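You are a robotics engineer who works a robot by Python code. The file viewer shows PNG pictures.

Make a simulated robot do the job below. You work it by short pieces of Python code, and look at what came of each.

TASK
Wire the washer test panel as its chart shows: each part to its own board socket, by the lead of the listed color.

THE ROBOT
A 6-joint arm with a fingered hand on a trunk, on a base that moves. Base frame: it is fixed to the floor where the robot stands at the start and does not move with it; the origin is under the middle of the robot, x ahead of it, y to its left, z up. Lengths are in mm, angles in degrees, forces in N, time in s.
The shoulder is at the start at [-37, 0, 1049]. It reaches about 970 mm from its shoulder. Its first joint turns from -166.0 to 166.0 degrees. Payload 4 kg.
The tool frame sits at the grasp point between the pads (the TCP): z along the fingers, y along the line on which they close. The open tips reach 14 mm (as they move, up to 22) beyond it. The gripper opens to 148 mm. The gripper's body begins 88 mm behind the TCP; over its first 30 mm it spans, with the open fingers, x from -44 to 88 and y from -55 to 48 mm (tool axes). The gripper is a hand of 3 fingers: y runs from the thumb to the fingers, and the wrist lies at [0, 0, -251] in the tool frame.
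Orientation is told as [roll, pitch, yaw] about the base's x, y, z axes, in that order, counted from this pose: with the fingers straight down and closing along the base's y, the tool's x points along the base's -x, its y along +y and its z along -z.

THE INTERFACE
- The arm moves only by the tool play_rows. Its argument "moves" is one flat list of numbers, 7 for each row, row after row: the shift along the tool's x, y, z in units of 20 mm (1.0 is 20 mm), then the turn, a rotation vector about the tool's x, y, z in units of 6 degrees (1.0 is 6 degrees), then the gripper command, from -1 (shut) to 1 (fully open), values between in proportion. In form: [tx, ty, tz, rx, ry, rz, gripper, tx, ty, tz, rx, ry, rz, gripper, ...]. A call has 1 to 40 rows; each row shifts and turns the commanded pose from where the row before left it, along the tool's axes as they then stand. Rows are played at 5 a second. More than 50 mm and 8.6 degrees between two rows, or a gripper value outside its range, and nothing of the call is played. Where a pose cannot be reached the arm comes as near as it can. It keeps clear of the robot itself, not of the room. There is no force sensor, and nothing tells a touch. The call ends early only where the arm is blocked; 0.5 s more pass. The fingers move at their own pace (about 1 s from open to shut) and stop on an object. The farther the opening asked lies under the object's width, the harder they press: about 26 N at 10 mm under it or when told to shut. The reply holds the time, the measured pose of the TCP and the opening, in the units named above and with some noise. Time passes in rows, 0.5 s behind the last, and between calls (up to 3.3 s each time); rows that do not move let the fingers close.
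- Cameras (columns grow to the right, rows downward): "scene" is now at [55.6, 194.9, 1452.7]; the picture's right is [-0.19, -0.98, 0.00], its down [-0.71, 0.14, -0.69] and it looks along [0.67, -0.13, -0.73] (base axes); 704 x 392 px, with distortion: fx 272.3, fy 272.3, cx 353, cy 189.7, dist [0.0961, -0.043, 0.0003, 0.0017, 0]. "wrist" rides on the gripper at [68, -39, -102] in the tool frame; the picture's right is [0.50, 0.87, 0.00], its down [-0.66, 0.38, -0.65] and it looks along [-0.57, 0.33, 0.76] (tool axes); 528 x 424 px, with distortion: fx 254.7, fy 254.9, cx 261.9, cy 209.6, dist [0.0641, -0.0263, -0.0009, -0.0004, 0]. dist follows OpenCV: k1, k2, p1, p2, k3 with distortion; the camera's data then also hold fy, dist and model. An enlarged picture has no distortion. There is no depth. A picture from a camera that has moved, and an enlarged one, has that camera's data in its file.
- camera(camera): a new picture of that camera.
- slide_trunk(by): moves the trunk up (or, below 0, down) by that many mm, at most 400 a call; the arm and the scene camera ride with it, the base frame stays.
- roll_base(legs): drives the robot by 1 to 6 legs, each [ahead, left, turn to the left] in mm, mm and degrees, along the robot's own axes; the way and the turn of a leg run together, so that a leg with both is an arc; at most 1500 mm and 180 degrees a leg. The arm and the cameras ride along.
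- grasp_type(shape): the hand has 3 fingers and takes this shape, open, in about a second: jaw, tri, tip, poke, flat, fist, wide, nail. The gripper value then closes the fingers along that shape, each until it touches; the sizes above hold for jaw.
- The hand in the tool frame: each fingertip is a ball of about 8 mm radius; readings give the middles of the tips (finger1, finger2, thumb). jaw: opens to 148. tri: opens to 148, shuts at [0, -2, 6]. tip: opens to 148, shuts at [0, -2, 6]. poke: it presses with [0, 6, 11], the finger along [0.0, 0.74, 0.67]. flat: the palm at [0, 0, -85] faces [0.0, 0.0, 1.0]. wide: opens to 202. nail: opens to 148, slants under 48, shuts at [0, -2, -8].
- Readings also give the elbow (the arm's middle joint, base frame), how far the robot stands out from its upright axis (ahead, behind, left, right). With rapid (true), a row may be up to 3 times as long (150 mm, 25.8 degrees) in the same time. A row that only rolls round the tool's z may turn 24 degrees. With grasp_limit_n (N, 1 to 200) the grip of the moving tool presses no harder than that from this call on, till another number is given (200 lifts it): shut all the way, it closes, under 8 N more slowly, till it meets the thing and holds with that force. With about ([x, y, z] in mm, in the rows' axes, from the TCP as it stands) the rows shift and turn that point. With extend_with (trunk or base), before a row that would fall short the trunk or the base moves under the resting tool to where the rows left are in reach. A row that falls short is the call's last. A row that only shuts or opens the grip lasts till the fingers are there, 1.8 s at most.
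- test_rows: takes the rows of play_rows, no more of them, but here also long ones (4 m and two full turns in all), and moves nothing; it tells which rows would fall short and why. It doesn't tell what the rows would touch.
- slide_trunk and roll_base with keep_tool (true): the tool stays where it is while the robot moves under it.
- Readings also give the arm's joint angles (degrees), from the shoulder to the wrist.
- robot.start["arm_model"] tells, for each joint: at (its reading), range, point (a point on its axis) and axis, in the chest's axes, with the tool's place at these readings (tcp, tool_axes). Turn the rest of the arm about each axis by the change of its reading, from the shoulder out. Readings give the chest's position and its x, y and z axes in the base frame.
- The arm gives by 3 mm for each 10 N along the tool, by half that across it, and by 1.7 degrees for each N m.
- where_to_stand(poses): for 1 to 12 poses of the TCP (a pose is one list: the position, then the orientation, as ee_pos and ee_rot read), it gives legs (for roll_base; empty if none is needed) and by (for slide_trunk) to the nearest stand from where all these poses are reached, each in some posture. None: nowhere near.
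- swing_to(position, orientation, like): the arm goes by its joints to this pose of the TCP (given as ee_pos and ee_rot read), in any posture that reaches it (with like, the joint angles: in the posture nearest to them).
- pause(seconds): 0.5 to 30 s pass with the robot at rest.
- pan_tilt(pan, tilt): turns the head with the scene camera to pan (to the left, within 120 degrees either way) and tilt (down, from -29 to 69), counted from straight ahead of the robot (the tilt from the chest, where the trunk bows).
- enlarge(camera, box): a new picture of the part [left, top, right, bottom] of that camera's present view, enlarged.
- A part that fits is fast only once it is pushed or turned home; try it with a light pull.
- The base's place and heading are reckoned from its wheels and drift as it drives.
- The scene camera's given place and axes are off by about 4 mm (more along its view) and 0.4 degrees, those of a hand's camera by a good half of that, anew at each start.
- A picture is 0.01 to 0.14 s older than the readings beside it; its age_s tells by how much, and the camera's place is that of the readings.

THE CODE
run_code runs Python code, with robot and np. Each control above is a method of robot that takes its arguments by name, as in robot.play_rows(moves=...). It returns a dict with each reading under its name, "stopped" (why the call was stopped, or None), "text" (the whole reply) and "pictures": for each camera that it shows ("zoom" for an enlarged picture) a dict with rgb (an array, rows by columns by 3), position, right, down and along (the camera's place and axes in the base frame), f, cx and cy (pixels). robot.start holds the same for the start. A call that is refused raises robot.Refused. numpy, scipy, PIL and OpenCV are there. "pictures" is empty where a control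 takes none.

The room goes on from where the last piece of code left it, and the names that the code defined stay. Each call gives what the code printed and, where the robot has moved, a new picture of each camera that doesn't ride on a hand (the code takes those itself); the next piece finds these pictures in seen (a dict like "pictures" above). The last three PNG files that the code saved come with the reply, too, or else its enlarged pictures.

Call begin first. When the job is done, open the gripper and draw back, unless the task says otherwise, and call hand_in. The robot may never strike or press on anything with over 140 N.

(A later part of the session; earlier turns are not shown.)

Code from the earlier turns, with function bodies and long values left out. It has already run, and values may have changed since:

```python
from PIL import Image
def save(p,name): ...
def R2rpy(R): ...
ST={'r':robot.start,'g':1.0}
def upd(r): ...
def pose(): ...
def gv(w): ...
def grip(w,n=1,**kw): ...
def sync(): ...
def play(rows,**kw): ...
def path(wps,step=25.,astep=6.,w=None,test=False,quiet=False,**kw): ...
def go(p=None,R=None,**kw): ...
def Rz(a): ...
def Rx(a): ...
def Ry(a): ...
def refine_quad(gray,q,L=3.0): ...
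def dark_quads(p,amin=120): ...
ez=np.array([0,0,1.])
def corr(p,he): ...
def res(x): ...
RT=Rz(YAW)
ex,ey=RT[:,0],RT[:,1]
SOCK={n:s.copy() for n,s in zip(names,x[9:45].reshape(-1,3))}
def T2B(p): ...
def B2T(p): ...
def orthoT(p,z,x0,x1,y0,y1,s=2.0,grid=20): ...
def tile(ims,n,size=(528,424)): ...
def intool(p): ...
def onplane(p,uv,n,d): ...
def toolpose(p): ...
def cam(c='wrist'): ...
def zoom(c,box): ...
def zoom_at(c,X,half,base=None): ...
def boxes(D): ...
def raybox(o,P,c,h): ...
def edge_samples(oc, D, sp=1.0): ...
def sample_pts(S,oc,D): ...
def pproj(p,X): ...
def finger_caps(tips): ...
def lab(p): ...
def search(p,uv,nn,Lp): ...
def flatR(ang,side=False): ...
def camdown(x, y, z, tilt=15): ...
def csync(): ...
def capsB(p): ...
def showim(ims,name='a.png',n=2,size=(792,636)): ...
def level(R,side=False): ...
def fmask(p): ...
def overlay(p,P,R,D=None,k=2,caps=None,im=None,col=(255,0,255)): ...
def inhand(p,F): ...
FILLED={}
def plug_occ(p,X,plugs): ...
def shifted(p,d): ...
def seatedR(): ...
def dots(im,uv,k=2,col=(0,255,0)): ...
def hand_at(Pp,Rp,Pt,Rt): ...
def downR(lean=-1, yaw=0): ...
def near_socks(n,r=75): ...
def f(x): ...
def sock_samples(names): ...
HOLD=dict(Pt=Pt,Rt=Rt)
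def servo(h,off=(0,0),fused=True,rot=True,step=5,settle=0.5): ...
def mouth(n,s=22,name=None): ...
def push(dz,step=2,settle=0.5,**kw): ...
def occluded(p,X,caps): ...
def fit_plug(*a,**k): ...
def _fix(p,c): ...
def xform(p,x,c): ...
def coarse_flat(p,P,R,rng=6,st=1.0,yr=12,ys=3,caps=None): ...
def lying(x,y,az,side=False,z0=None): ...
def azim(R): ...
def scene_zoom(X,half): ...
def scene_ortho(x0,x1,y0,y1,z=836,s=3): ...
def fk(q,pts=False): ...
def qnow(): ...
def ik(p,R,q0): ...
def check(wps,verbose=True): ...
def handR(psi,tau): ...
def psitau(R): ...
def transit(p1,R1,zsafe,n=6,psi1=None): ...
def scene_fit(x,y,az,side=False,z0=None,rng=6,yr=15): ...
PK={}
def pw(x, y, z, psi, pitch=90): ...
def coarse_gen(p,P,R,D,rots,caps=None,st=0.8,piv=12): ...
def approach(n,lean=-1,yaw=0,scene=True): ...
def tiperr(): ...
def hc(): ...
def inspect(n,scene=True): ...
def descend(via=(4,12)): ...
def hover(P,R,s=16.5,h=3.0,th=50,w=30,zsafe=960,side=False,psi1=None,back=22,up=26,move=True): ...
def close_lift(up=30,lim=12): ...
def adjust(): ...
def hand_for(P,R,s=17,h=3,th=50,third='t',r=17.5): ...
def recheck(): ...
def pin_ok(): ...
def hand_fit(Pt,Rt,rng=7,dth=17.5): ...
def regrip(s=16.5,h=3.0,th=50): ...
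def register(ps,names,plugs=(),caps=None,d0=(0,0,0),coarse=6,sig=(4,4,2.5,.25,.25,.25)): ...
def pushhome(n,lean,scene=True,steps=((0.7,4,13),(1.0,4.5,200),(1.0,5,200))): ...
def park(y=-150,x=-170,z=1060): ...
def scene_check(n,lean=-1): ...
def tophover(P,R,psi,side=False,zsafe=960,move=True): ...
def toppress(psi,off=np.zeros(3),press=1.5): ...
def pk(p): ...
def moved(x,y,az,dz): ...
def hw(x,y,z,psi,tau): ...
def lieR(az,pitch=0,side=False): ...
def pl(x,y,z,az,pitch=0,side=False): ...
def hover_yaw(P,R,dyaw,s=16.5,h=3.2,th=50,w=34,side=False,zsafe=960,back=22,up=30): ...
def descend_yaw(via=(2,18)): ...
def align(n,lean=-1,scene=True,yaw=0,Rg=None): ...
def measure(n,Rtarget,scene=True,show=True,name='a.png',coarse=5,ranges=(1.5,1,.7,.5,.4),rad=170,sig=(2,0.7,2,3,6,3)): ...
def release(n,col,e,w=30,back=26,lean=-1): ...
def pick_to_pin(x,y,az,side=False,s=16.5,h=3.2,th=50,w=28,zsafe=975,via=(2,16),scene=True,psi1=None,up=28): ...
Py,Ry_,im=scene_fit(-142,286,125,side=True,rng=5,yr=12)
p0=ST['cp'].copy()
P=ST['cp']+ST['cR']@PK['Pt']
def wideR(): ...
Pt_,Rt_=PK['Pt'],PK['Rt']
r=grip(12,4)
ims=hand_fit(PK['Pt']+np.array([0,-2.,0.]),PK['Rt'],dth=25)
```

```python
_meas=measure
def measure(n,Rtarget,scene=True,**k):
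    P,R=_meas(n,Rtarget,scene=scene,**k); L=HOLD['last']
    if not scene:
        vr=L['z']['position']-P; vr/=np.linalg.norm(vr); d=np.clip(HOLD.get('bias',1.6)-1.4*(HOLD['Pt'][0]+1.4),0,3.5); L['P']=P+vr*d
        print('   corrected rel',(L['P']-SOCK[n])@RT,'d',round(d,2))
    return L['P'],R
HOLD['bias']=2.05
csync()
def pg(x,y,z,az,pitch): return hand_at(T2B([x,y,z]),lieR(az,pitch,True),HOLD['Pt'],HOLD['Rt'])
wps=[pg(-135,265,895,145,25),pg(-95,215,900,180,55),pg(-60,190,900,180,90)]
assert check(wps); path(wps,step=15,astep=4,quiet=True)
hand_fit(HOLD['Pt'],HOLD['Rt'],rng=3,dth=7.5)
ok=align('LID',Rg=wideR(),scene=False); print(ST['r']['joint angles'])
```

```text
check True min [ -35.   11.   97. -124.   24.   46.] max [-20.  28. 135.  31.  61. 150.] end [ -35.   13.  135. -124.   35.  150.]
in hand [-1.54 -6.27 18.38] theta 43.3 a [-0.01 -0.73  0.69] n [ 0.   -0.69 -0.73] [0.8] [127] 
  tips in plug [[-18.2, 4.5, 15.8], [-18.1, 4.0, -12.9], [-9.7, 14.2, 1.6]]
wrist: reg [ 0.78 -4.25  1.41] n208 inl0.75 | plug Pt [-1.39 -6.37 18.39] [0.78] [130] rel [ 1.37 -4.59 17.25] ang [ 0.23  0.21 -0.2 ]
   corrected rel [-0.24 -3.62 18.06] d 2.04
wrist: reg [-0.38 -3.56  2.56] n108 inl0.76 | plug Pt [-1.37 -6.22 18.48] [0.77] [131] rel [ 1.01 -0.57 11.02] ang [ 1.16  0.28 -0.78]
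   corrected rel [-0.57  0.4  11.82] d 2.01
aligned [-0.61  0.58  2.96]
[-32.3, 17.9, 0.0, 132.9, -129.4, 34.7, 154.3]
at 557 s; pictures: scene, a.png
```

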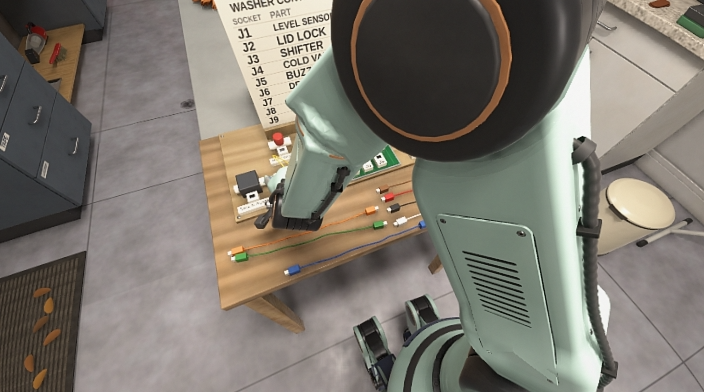

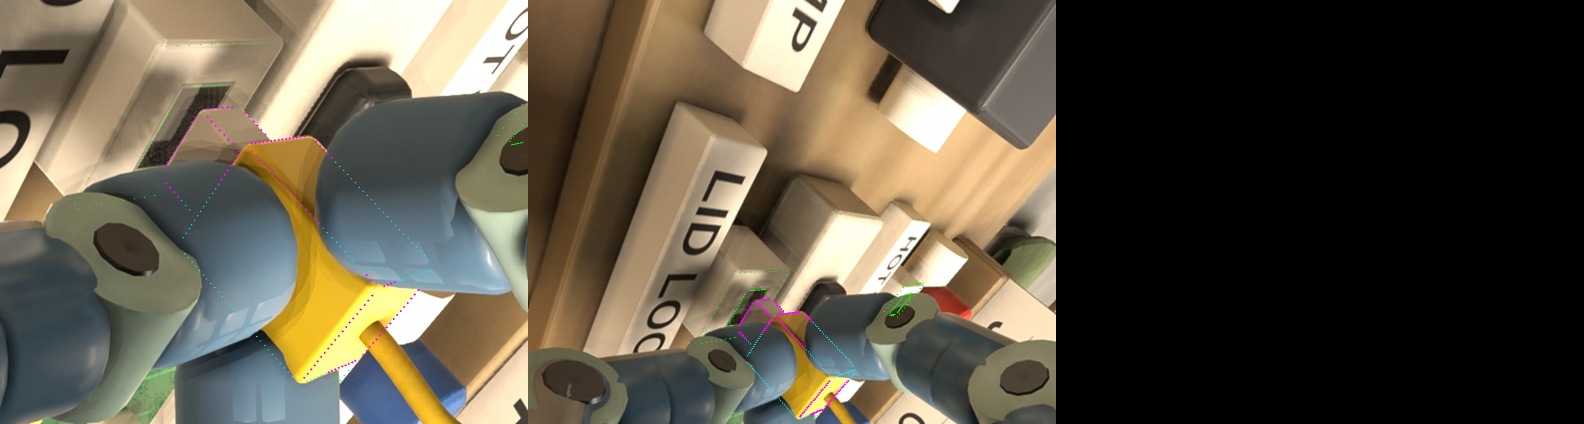

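```python
servo(9.3,rot=False,step=2)
measure('LID',wideR(),scene=False,coarse=2,show=False,rad=60); print(tiperr())
im1,_=mouth('LID')
push(1.8)
measure('LID',wideR(),scene=False,coarse=2,show=False,rad=60); print(tiperr()); hc()
im2,_=mouth('LID')
Image.fromarray(np.hstack([im1,im2])).save('a.png')
```

```text
wrist: reg [ 0.26 -3.07  2.69] n60 inl0.90 | plug Pt [-1.23 -5.8  18.16] [0.73] [137] rel [ 1.3  -0.74  9.69] ang [ 0.39  0.71 -0.1 ]
   corrected rel [-0.13  0.12 10.41] d 1.81
[-0.24  0.18  1.55]
wrist: reg [ 2.11 -4.17  0.46] n60 inl0.87 | plug Pt [-1.43 -6.29 18.45] [0.79] [109] rel [ 3.48 -2.39  6.29] ang [ 0.06  0.62 -0.37]
   corrected rel [ 1.84 -1.4   7.13] d 2.09
[ 1.75 -1.39 -1.73]
   hand-cmd [ 2.06 -1.26 -0.31] tips [[14.2, 3.5, 4.1], [-14.2, 4.2, 2.9], [0.2, -8.2, 1.0]]
at 560 s; pictures: scene, a.png
```

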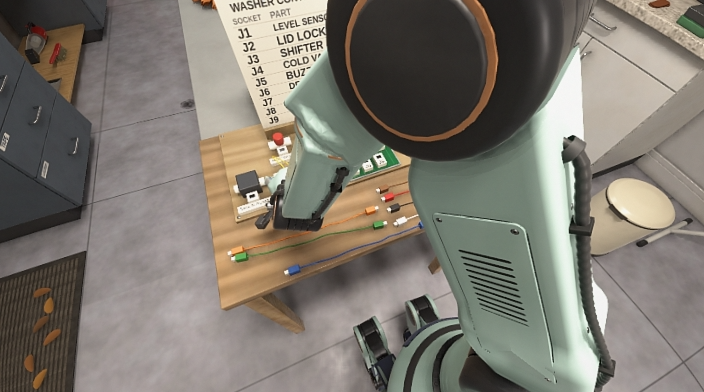

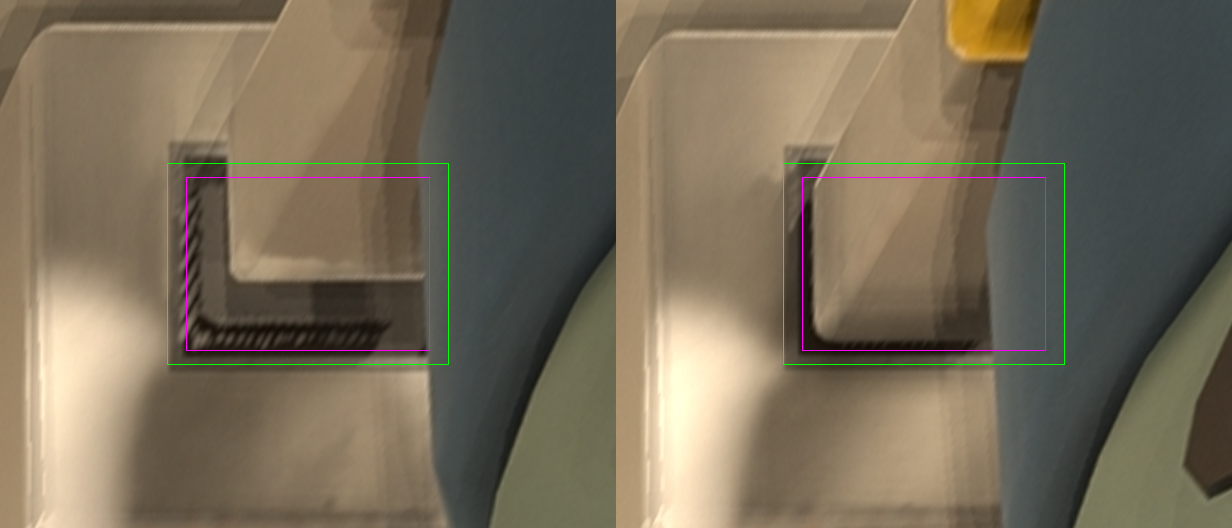

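```python
import inspect
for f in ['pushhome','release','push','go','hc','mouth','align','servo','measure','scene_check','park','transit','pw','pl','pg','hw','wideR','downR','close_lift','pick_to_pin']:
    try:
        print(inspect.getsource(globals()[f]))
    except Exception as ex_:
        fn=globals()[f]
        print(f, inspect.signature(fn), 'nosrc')
print(ST['cp'], ST['g'], ST['r']['ee_pos'])
print({k:(v if np.size(v)<4 else '...') for k,v in HOLD.items()})
```

```text
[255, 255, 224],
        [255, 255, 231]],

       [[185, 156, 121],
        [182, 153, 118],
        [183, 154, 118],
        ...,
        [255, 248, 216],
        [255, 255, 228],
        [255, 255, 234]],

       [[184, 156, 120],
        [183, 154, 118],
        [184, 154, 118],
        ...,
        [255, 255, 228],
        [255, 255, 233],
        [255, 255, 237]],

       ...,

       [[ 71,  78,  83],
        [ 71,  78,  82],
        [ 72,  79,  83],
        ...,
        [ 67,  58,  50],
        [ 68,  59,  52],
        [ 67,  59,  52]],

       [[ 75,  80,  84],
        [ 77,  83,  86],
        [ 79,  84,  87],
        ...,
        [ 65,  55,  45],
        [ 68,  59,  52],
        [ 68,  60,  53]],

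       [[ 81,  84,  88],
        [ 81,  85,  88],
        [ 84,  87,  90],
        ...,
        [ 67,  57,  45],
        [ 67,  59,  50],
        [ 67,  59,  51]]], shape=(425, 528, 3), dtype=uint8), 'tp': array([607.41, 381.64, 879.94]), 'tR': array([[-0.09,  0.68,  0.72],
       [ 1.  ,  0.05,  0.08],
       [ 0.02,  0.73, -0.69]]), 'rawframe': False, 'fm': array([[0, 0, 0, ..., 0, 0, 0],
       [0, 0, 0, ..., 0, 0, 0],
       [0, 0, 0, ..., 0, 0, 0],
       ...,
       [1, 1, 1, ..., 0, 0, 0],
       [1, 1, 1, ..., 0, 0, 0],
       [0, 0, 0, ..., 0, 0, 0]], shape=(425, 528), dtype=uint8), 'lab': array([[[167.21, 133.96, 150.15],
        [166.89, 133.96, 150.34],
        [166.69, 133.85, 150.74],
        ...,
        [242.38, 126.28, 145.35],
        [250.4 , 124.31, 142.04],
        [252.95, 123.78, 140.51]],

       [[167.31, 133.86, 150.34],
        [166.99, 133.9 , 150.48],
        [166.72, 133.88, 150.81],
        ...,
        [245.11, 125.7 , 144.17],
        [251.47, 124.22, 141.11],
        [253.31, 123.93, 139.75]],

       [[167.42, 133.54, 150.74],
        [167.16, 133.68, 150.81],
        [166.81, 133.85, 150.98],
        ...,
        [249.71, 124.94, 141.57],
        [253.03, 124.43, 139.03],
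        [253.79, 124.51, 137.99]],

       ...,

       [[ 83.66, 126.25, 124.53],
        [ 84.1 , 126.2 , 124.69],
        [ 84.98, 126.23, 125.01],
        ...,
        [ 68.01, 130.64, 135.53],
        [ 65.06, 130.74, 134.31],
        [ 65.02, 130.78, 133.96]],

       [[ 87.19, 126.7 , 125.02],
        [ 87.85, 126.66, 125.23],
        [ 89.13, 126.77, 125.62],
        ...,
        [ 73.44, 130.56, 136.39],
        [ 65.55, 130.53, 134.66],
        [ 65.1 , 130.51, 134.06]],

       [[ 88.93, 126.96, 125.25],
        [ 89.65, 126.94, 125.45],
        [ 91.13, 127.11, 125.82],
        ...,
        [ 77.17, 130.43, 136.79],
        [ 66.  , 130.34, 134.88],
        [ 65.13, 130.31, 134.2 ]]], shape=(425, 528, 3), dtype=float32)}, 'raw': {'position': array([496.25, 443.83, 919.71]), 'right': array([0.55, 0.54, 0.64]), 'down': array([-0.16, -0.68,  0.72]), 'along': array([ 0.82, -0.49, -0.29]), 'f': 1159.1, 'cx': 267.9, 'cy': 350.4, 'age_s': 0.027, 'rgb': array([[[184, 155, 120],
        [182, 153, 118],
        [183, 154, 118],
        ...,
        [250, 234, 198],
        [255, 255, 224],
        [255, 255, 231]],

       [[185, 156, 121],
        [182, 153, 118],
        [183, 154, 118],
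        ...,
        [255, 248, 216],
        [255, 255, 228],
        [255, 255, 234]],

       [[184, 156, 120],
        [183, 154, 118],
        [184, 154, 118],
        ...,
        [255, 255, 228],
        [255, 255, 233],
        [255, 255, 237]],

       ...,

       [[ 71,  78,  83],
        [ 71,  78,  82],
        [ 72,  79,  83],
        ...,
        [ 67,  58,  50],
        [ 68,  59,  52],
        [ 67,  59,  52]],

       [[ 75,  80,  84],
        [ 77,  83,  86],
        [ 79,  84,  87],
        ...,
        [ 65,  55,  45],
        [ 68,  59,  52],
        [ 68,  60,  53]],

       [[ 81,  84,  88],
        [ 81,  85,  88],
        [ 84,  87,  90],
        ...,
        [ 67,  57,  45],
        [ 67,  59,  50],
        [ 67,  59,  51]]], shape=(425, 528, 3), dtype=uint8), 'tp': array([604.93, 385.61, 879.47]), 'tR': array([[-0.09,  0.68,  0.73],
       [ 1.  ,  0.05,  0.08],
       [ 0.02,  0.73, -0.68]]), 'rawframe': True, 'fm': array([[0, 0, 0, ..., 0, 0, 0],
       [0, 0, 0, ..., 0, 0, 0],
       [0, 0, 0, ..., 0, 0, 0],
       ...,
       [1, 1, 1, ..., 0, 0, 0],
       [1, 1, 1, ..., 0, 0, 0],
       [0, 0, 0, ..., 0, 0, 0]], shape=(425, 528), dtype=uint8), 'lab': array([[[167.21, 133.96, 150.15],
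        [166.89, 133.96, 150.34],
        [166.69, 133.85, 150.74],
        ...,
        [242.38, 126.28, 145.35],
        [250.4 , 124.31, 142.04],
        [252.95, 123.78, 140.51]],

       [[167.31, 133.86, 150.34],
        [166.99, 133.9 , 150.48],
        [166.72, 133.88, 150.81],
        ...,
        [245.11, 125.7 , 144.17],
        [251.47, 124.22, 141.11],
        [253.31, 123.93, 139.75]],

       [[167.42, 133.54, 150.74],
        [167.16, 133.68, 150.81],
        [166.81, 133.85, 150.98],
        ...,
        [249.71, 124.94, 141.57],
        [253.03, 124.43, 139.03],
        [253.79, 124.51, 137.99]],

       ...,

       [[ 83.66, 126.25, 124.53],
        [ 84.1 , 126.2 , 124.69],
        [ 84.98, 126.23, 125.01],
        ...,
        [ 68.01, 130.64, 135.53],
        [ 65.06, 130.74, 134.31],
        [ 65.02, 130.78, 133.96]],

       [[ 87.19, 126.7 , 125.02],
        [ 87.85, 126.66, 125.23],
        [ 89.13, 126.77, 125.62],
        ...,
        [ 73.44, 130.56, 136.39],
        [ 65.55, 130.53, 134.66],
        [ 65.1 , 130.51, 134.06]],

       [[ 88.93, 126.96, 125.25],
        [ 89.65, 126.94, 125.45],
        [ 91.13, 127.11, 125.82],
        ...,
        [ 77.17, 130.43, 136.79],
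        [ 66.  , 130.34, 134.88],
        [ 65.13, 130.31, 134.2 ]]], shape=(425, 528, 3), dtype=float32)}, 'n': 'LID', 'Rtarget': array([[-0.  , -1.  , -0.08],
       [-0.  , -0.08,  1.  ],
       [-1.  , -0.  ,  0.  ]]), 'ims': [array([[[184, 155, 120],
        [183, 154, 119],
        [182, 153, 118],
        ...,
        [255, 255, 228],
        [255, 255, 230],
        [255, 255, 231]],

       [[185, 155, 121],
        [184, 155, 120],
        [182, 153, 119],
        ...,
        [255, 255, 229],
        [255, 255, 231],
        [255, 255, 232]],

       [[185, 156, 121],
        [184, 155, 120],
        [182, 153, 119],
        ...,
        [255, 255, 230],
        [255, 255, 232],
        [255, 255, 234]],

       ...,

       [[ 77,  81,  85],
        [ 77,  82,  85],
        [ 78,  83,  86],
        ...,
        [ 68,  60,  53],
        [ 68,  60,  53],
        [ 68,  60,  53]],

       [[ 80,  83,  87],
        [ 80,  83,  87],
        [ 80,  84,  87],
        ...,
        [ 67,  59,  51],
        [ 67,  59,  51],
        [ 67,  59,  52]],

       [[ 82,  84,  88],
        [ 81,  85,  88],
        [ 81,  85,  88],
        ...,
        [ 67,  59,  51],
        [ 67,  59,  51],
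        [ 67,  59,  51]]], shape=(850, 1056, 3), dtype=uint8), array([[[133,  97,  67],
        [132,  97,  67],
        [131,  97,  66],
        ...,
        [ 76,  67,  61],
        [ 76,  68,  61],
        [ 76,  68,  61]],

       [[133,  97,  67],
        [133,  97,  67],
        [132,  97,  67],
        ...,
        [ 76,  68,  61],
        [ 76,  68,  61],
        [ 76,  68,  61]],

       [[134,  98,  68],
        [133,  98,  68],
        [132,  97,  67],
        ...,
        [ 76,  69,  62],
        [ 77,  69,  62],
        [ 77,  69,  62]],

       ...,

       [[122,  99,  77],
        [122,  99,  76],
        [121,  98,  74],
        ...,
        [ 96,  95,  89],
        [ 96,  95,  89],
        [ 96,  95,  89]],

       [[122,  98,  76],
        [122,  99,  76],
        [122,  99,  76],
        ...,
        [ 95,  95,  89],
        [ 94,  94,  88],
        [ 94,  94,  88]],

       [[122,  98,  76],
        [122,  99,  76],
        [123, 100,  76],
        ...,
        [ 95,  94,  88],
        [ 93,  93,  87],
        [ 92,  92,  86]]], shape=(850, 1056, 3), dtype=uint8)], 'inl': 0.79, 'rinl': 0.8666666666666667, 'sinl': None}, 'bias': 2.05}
at 560 s; pictures: none, as the robot has not moved
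```

```python
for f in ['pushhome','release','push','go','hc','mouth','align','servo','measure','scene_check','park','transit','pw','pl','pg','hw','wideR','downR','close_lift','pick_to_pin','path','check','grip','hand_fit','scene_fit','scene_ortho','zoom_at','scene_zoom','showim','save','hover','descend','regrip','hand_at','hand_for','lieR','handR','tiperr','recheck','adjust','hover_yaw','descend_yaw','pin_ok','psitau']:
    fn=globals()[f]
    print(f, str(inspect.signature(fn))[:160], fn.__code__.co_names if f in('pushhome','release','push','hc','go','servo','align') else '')
im,zq=mouth('LID'); save(im,'m.png')
```

```text
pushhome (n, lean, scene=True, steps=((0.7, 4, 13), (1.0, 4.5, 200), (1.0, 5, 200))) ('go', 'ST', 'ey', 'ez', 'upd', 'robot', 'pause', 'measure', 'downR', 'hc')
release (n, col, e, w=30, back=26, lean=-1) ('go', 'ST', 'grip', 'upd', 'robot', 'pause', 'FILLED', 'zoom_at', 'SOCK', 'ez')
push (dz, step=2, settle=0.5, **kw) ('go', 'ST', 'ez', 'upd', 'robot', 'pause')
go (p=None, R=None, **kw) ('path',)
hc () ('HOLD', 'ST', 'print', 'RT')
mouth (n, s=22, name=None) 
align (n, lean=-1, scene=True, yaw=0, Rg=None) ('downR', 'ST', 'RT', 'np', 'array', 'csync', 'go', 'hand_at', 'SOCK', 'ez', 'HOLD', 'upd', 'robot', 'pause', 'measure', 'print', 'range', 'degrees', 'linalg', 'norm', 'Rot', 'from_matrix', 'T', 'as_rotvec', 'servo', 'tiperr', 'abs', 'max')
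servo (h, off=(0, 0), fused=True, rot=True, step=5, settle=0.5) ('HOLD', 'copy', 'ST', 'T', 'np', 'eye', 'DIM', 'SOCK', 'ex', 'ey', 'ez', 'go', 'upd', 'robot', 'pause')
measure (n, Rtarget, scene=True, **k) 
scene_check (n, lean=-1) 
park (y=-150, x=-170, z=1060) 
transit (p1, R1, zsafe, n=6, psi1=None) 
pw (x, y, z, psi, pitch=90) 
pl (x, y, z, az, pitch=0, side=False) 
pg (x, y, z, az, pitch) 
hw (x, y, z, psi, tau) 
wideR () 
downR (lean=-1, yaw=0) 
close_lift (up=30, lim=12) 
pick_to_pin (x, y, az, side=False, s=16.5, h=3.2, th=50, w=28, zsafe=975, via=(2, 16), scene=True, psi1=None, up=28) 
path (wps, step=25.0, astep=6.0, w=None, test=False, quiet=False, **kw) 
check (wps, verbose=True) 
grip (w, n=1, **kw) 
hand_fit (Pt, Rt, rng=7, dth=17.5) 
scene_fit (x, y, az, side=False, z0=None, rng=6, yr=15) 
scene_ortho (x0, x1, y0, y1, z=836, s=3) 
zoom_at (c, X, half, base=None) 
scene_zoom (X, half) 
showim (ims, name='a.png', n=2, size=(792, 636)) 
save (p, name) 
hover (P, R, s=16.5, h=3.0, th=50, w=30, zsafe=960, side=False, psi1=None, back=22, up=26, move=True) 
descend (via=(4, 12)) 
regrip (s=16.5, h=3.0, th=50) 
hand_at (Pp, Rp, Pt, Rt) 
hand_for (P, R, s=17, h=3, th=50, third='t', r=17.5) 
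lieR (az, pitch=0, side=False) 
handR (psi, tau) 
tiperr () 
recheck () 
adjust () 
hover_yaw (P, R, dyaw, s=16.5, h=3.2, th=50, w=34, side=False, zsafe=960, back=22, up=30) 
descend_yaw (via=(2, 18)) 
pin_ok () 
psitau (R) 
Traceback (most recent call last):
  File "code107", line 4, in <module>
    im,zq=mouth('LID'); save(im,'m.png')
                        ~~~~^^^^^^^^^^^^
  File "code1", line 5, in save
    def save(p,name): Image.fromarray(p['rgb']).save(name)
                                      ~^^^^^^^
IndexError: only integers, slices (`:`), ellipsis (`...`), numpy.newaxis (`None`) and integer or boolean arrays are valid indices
at 560 s; pictures: 1039_zoom.png
```

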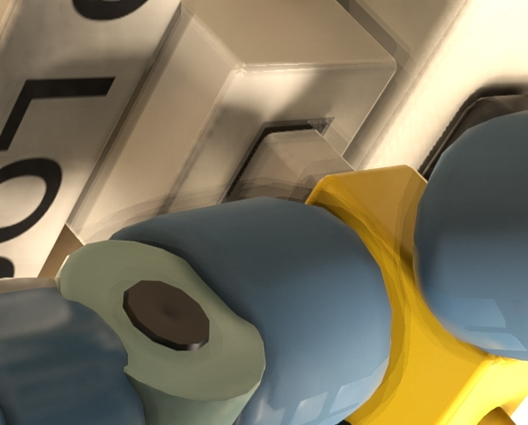

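```python
def lag(): return RT.T@(np.array(ST['r']['ee_pos'])-ST['cp'])
upd(robot.pause(seconds=0.5)); print('lag0',lag().round(1), ST['r']['ee_pos'])
ST['g']=-1.0
for dx,dz,lim in ((0.7,4,13),(1,4.5,200)):
    go(ST['cp']+dx*ex-dz*ez,ST['cR'],step=2,grasp_limit_n=lim,quiet=True)
    upd(robot.pause(seconds=0.5)); print('lag',lag().round(1), ST['r']['ee_pos'])
im,zq=mouth('LID'); Image.fromarray(im).save('m.png')
```

```text
lag0 [ 0.   2.3 -0.1] [605.1, 385.0, 880.2]
lag [-0.5  2.3  1.1] [605.3, 385.0, 877.4]
lag [-3.3  2.7  1.6] [603.4, 385.3, 873.4]
at 563 s; pictures: scene, m.png
```

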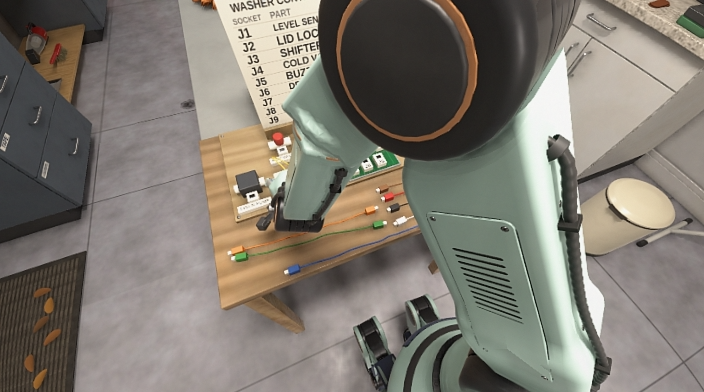

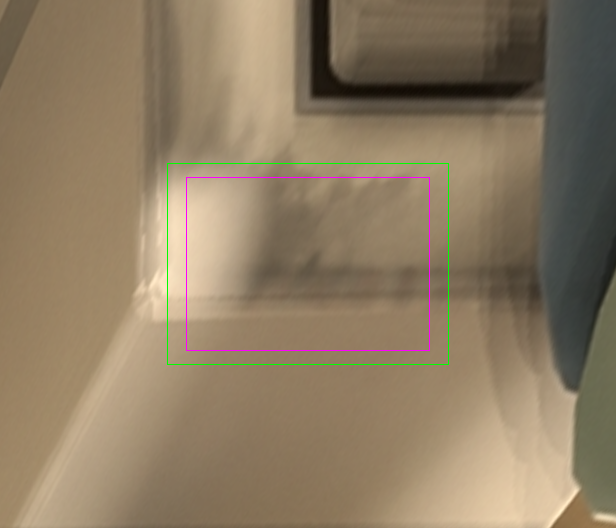

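```python
z1=zoom_at('wrist',SOCK['LID'],30)
for dx,dz,lim in ((1,4,200),(1,3,200)):
    go(ST['cp']+dx*ex-dz*ez,ST['cR'],step=2,grasp_limit_n=lim,quiet=True)
    upd(robot.pause(seconds=0.5)); print('lag',lag().round(1), ST['r']['ee_pos'])
z2=zoom_at('wrist',SOCK['LID'],30)
showim([z1['rgb'],z2['rgb']],'a.png',2)
```

```text
lag [-4.7  2.3  1.2] [603.1, 384.8, 869.0]
lag [-5.1  3.   3.5] [603.6, 385.6, 868.3]
at 566 s; pictures: scene, a.png
```

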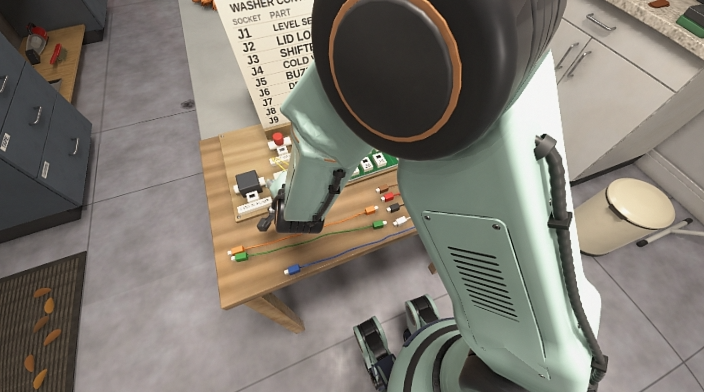

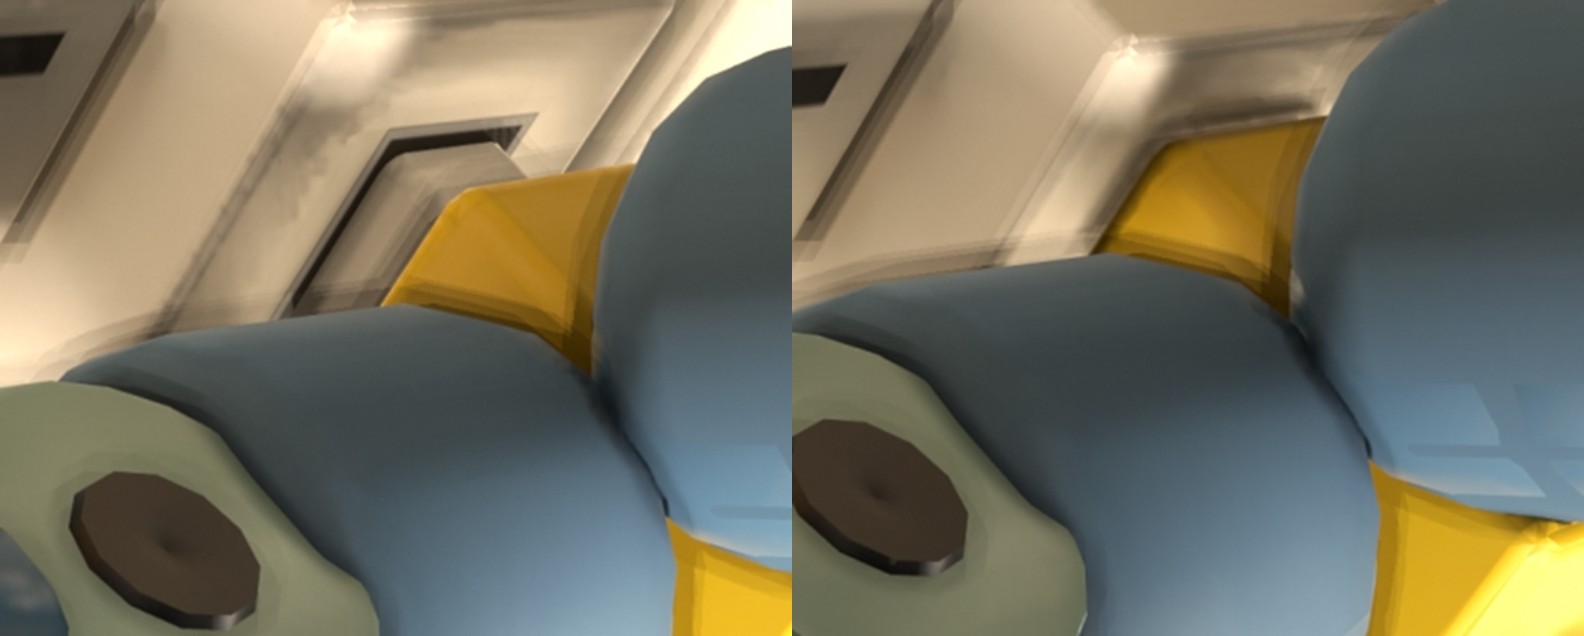

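```python
go(ST['cp']+0.3*ex-3*ez,ST['cR'],step=1.5,quiet=True)
upd(robot.pause(seconds=0.5)); print('lag',lag().round(1), ST['r']['ee_pos'])
z1=zoom_at('wrist',SOCK['LID'],30)
P_press=ST['cp'].copy()
# relax
l=lag(); e=RT@np.array([l[0],0,l[2]])
go(ST['cp']+e,ST['cR'],step=2,quiet=True); upd(robot.pause(seconds=0.5)); print('relaxed lag',lag().round(1), ST['r']['ee_pos'])
z2=zoom_at('wrist',SOCK['LID'],30)
showim([z1['rgb'],z2['rgb']],'a.png',2)
```

```text
lag [-4.5  2.7  6. ] [604.5, 385.4, 867.8]
relaxed lag [-0.4  2.8  0.8] [604.1, 385.4, 868.6]
at 569 s; pictures: scene, a.png
```

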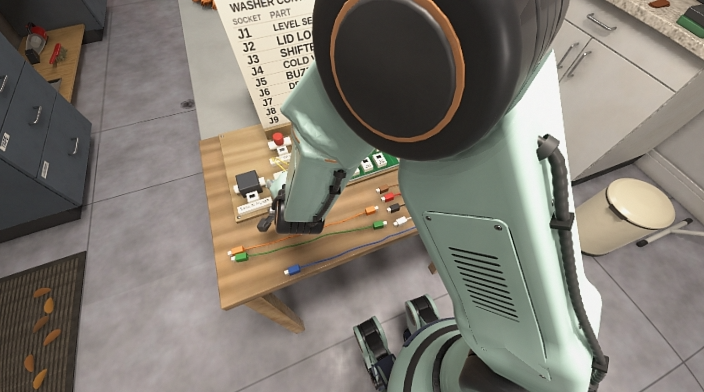

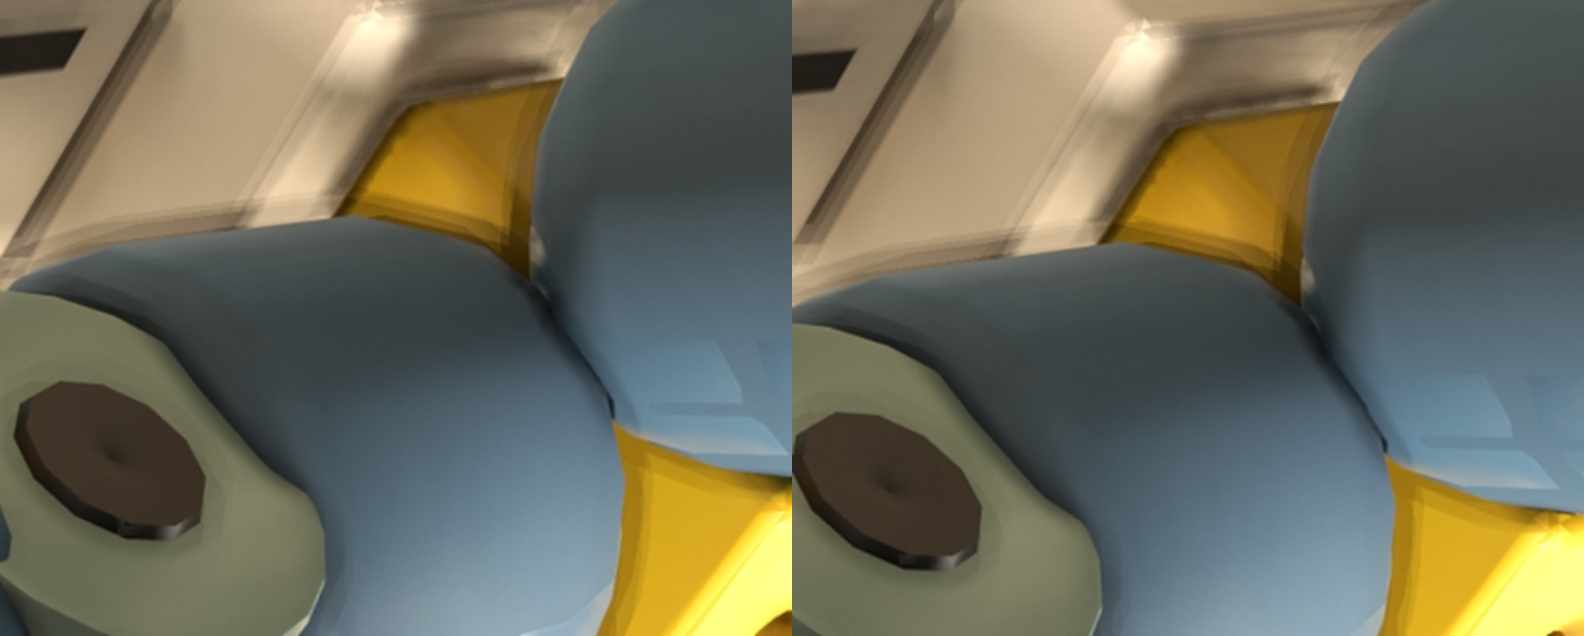

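```python
P_rel=ST['cp'].copy()
for i in range(3):
    go(ST['cp']+1.6*ez,ST['cR'],step=2,quiet=True); upd(robot.pause(seconds=0.5)); print('pull lag',lag().round(1), ST['r']['ee_pos'])
z1=zoom_at('wrist',SOCK['LID'],30)
go(P_press,ST['cR'],step=2,quiet=True); upd(robot.pause(seconds=0.5)); print('press lag',lag().round(1), ST['r']['ee_pos'])
z2=zoom_at('wrist',SOCK['LID'],30)
showim([z1['rgb'],z2['rgb']],'a.png',2)
```

```text
pull lag [-0.6  2.8 -0.5] [603.9, 385.4, 868.9]
pull lag [-0.8  2.9 -1.9] [603.7, 385.5, 869.1]
pull lag [-1.2  3.2 -3. ] [603.3, 385.8, 869.6]
press lag [-5.4  4.3  6.3] [603.5, 386.9, 868.1]
at 573 s; pictures: scene, a.png
```

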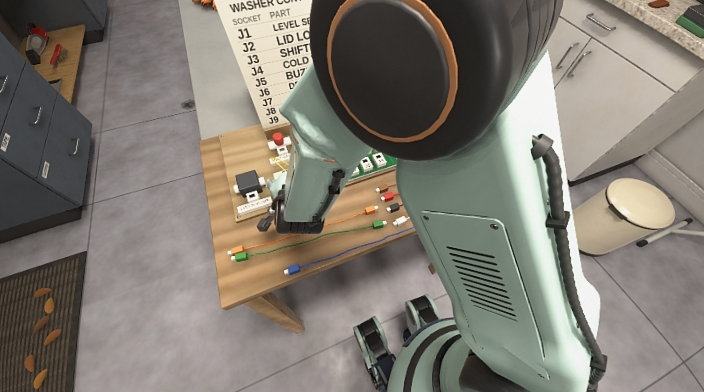

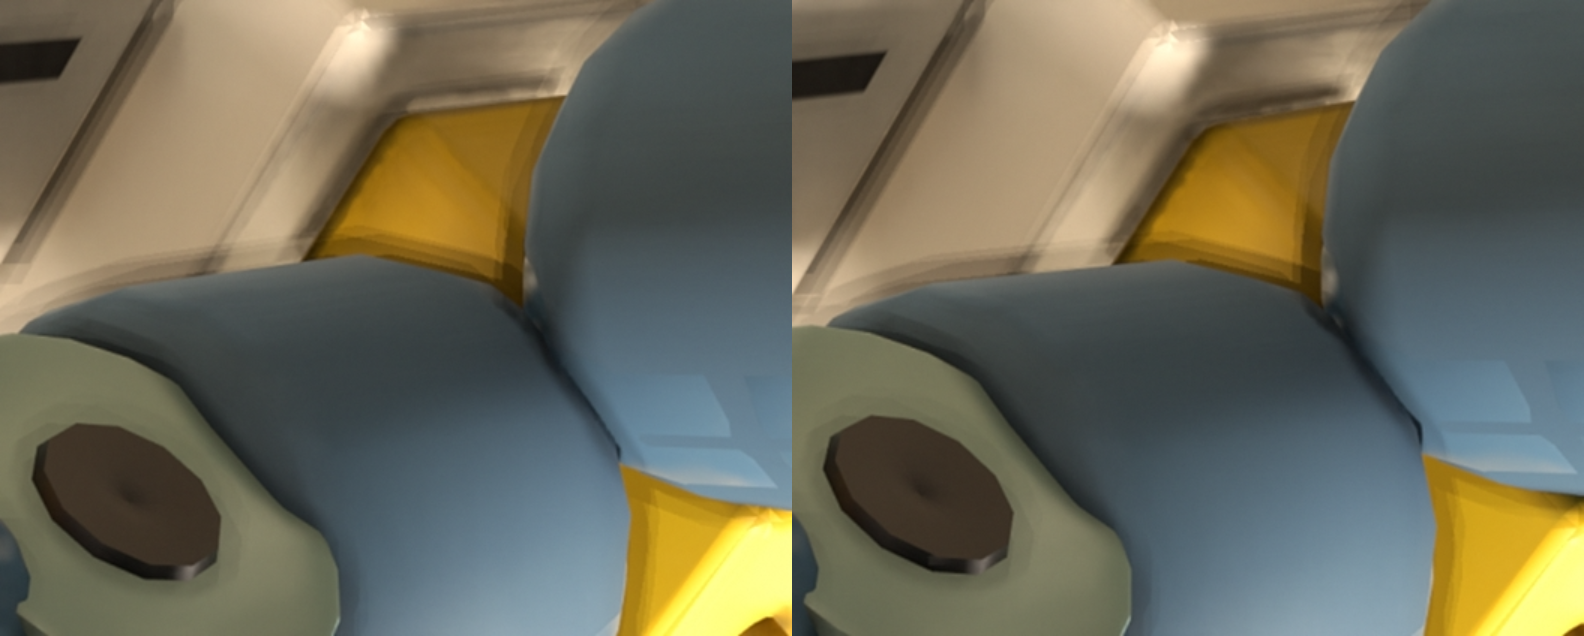

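```python
l=lag(); e=RT@np.array([l[0],1.2,l[2]-0.6])
go(ST['cp']+e,ST['cR'],step=2,quiet=True); upd(robot.pause(seconds=0.5)); print('relaxed lag',lag().round(1), ST['r']['ee_pos'])
grip(32,3); upd(robot.pause(seconds=0.5))
FILLED.add('LID') if isinstance(FILLED,set) else FILLED.update({'LID':'yellow'})
print(FILLED, ST['r']['ee_pos'], lag().round(1))
w=cam('wrist'); 
showim([w['rgb']],'a.png',1,(1056,848))
```

```text
relaxed lag [-0.6  1.6  1. ] [603.0, 385.3, 868.5]
{'J1': 'purple', 'LEVEL': 'purple', 'J2': 'yellow', 'LID': 'yellow'} [604.1, 384.8, 871.7] [0.4 1.  4.2]
at 577 s; pictures: scene, a.png
```

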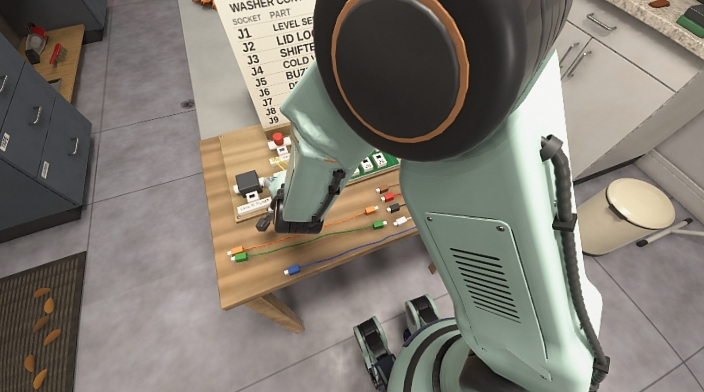

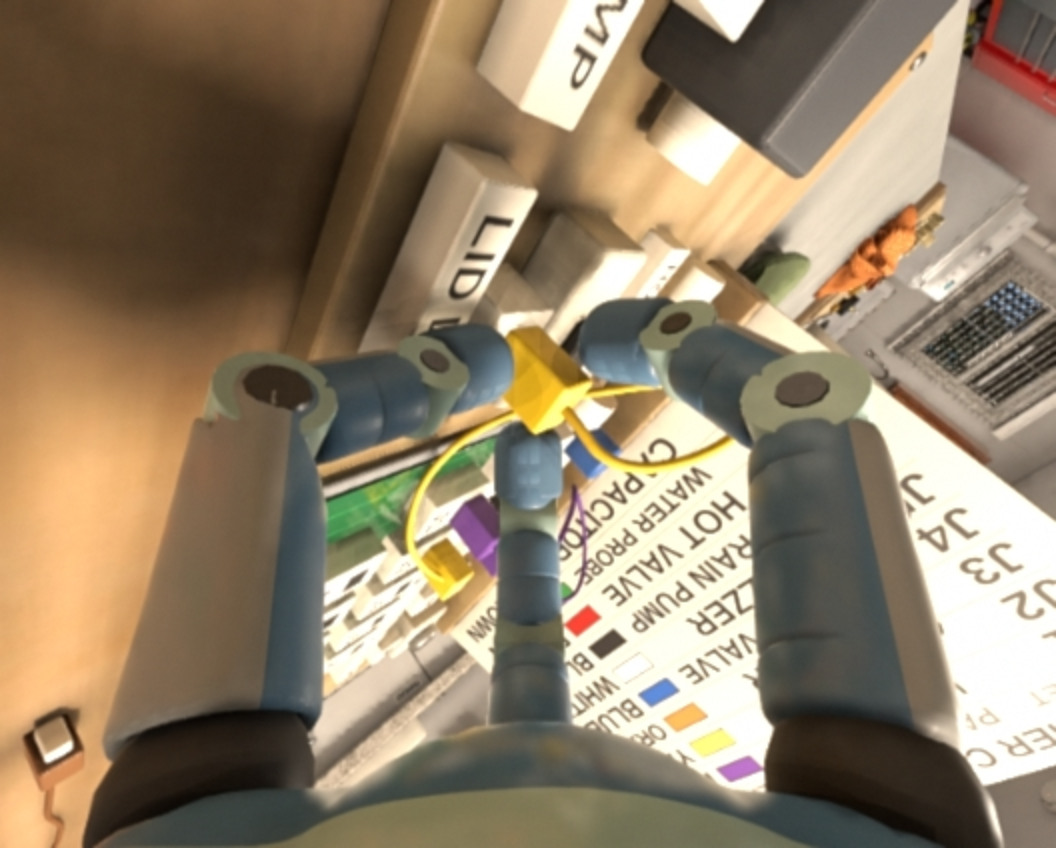

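```python
go(ST['cp']+4*ez,ST['cR'],step=4,quiet=True)
go(ST['cp']-28*ST['cR'][:,2],ST['cR'],step=6,quiet=True); upd(robot.pause(seconds=0.5))
print(ST['r']['ee_pos'], lag().round(1))
w=cam('wrist'); z=zoom_at('wrist',SOCK['LID']+10*ez,35)
showim([w['rgb'],z['rgb']],'a.png',2)
```

```text
[582.8, 384.3, 889.5] [-0.3  2.5 -1. ]
at 580 s; pictures: scene, a.png
```

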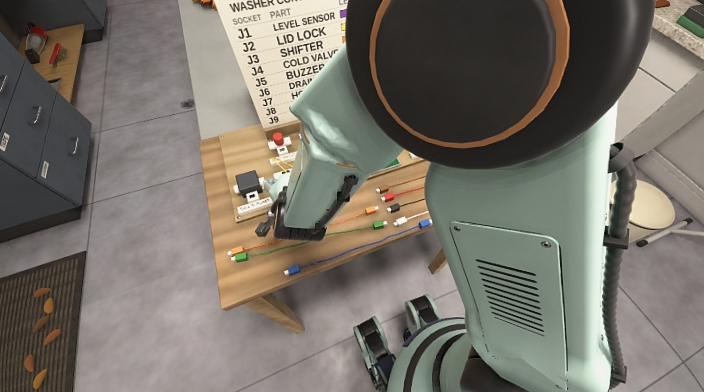

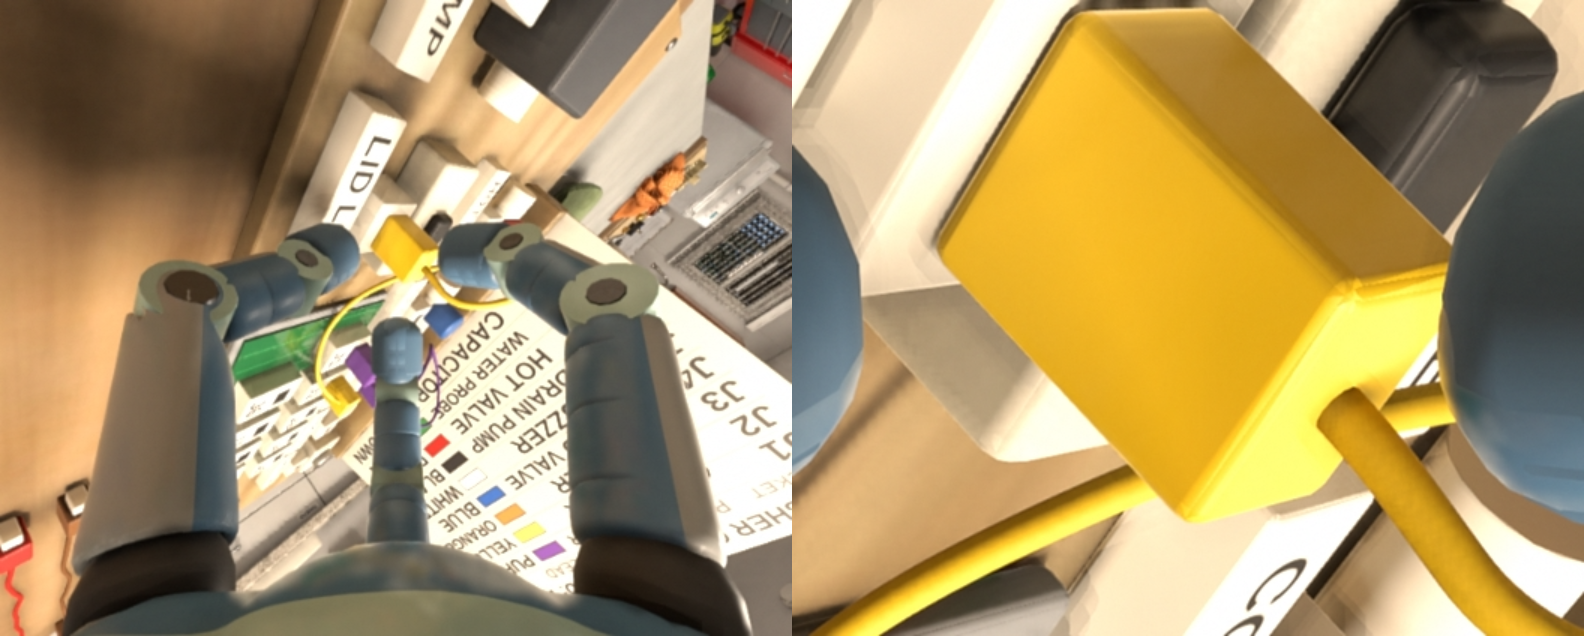

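```python
go(ST['cp']-55*ST['cR'][:,2]+20*ez,ST['cR'],step=12,quiet=True)
print(psitau(ST['cR']), B2T(ST['cp']))
psi,tau=psitau(ST['cR'])
pT=B2T(ST['cp'])
wps=[hw(pT[0],pT[1],990,psi,tau*0.5),hw(pT[0],pT[1],1020,psi,0)]
check(wps)
```

```text
(np.float64(-180.43702176588613), np.float64(47.18950550412197)) [-120.19  187.61  947.9 ]
check True min [-37.  -1. 101. -72.  27.  29.] max [-26.   7. 132.  -5.  63.  98.] end [-26.   7. 101.  -5.  63.  29.]
at 581 s; pictures: scene
```

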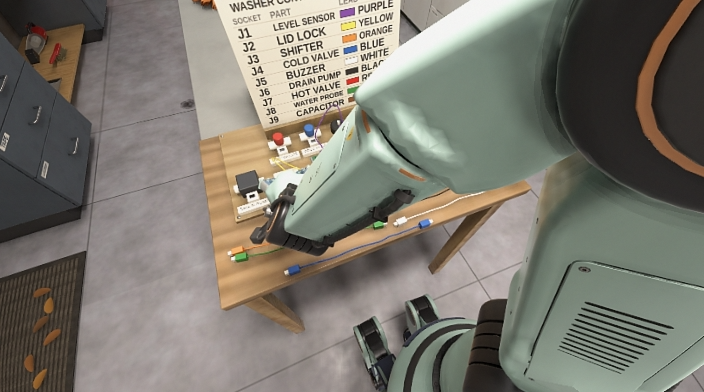

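```python
path(wps,quiet=True); park()
im=scene_check('LID',-1); im2=scene_check('J2',-1)
o=scene_ortho(-290,150,-400,400,836,2)
print(type(im),type(o), np.shape(o))
```

```text
seated LID [-0.08 -0.13  0.16] ang [ 0.3  -1.42  0.45] [0.7]
seated J2 [-0.12  0.51  0.  ] ang [ 0.81 -1.08  0.48] [0.69]
<class 'numpy.ndarray'> <class 'numpy.ndarray'> (880, 1600, 3)
at 587 s; pictures: scene, 1098_zoom.png, 1100_zoom.png, 1102_zoom.png
```

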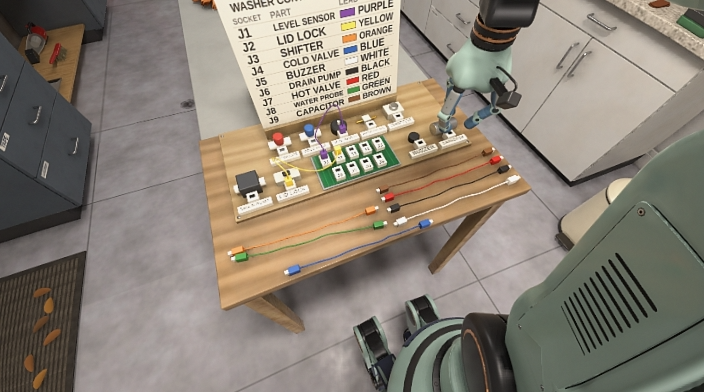

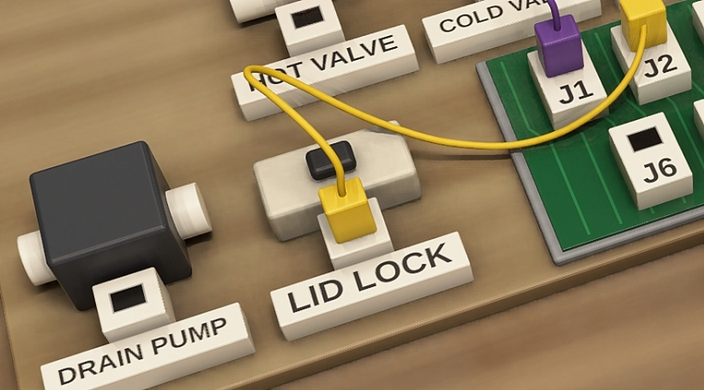

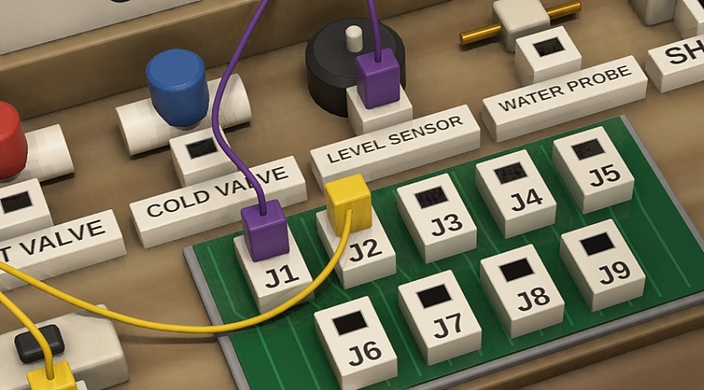

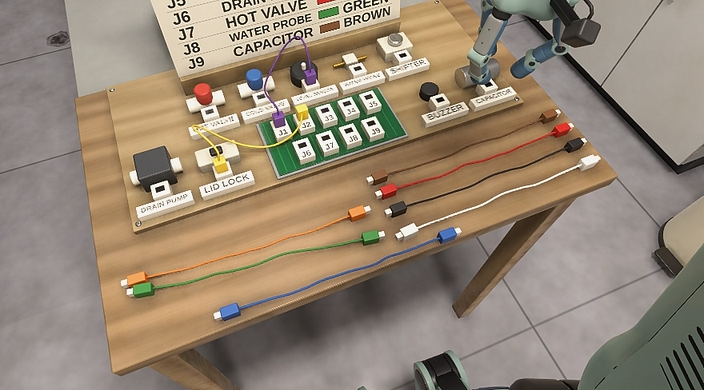

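```python
Image.fromarray(o).save('o.png')
print(ST['r']['text'][:900])
```

```text
time_s: 586.8
ee_pos: [519.8, 36.4, 1061.3]
ee_rot: [0.0, -0.4, -35.4]
gripper_width: 32.9
shape: jaw
fingertips: [[21.5, 11.7, 4.3], [-21.3, 11.6, 6.7], [0.0, -24.4, 6.4]]
joint angles: [24.8, -4.5, 0.0, 109.1, 4.6, 65.8, -75.9]
elbow: [208.0, 158.0, 1418.1]
joints allow a turn about the tool's z of: [240.0, -90.0]
trunk travel left (down, up): [-200.0, 117.0]
robot x, y, heading: [170.1, 156.3, 5.0]
stands out: [402.0, 309.0, 352.0, 260.0]
chest position: [105.1, 150.5, 1053.6]
chest axes: [[0.9801, 0.0857, -0.1788], [-0.0871, 0.9962, 0.0], [0.1781, 0.0156, 0.9839]]
head pan, tilt: [-21.9, 57.9]
at 587 s; pictures: o.png
```

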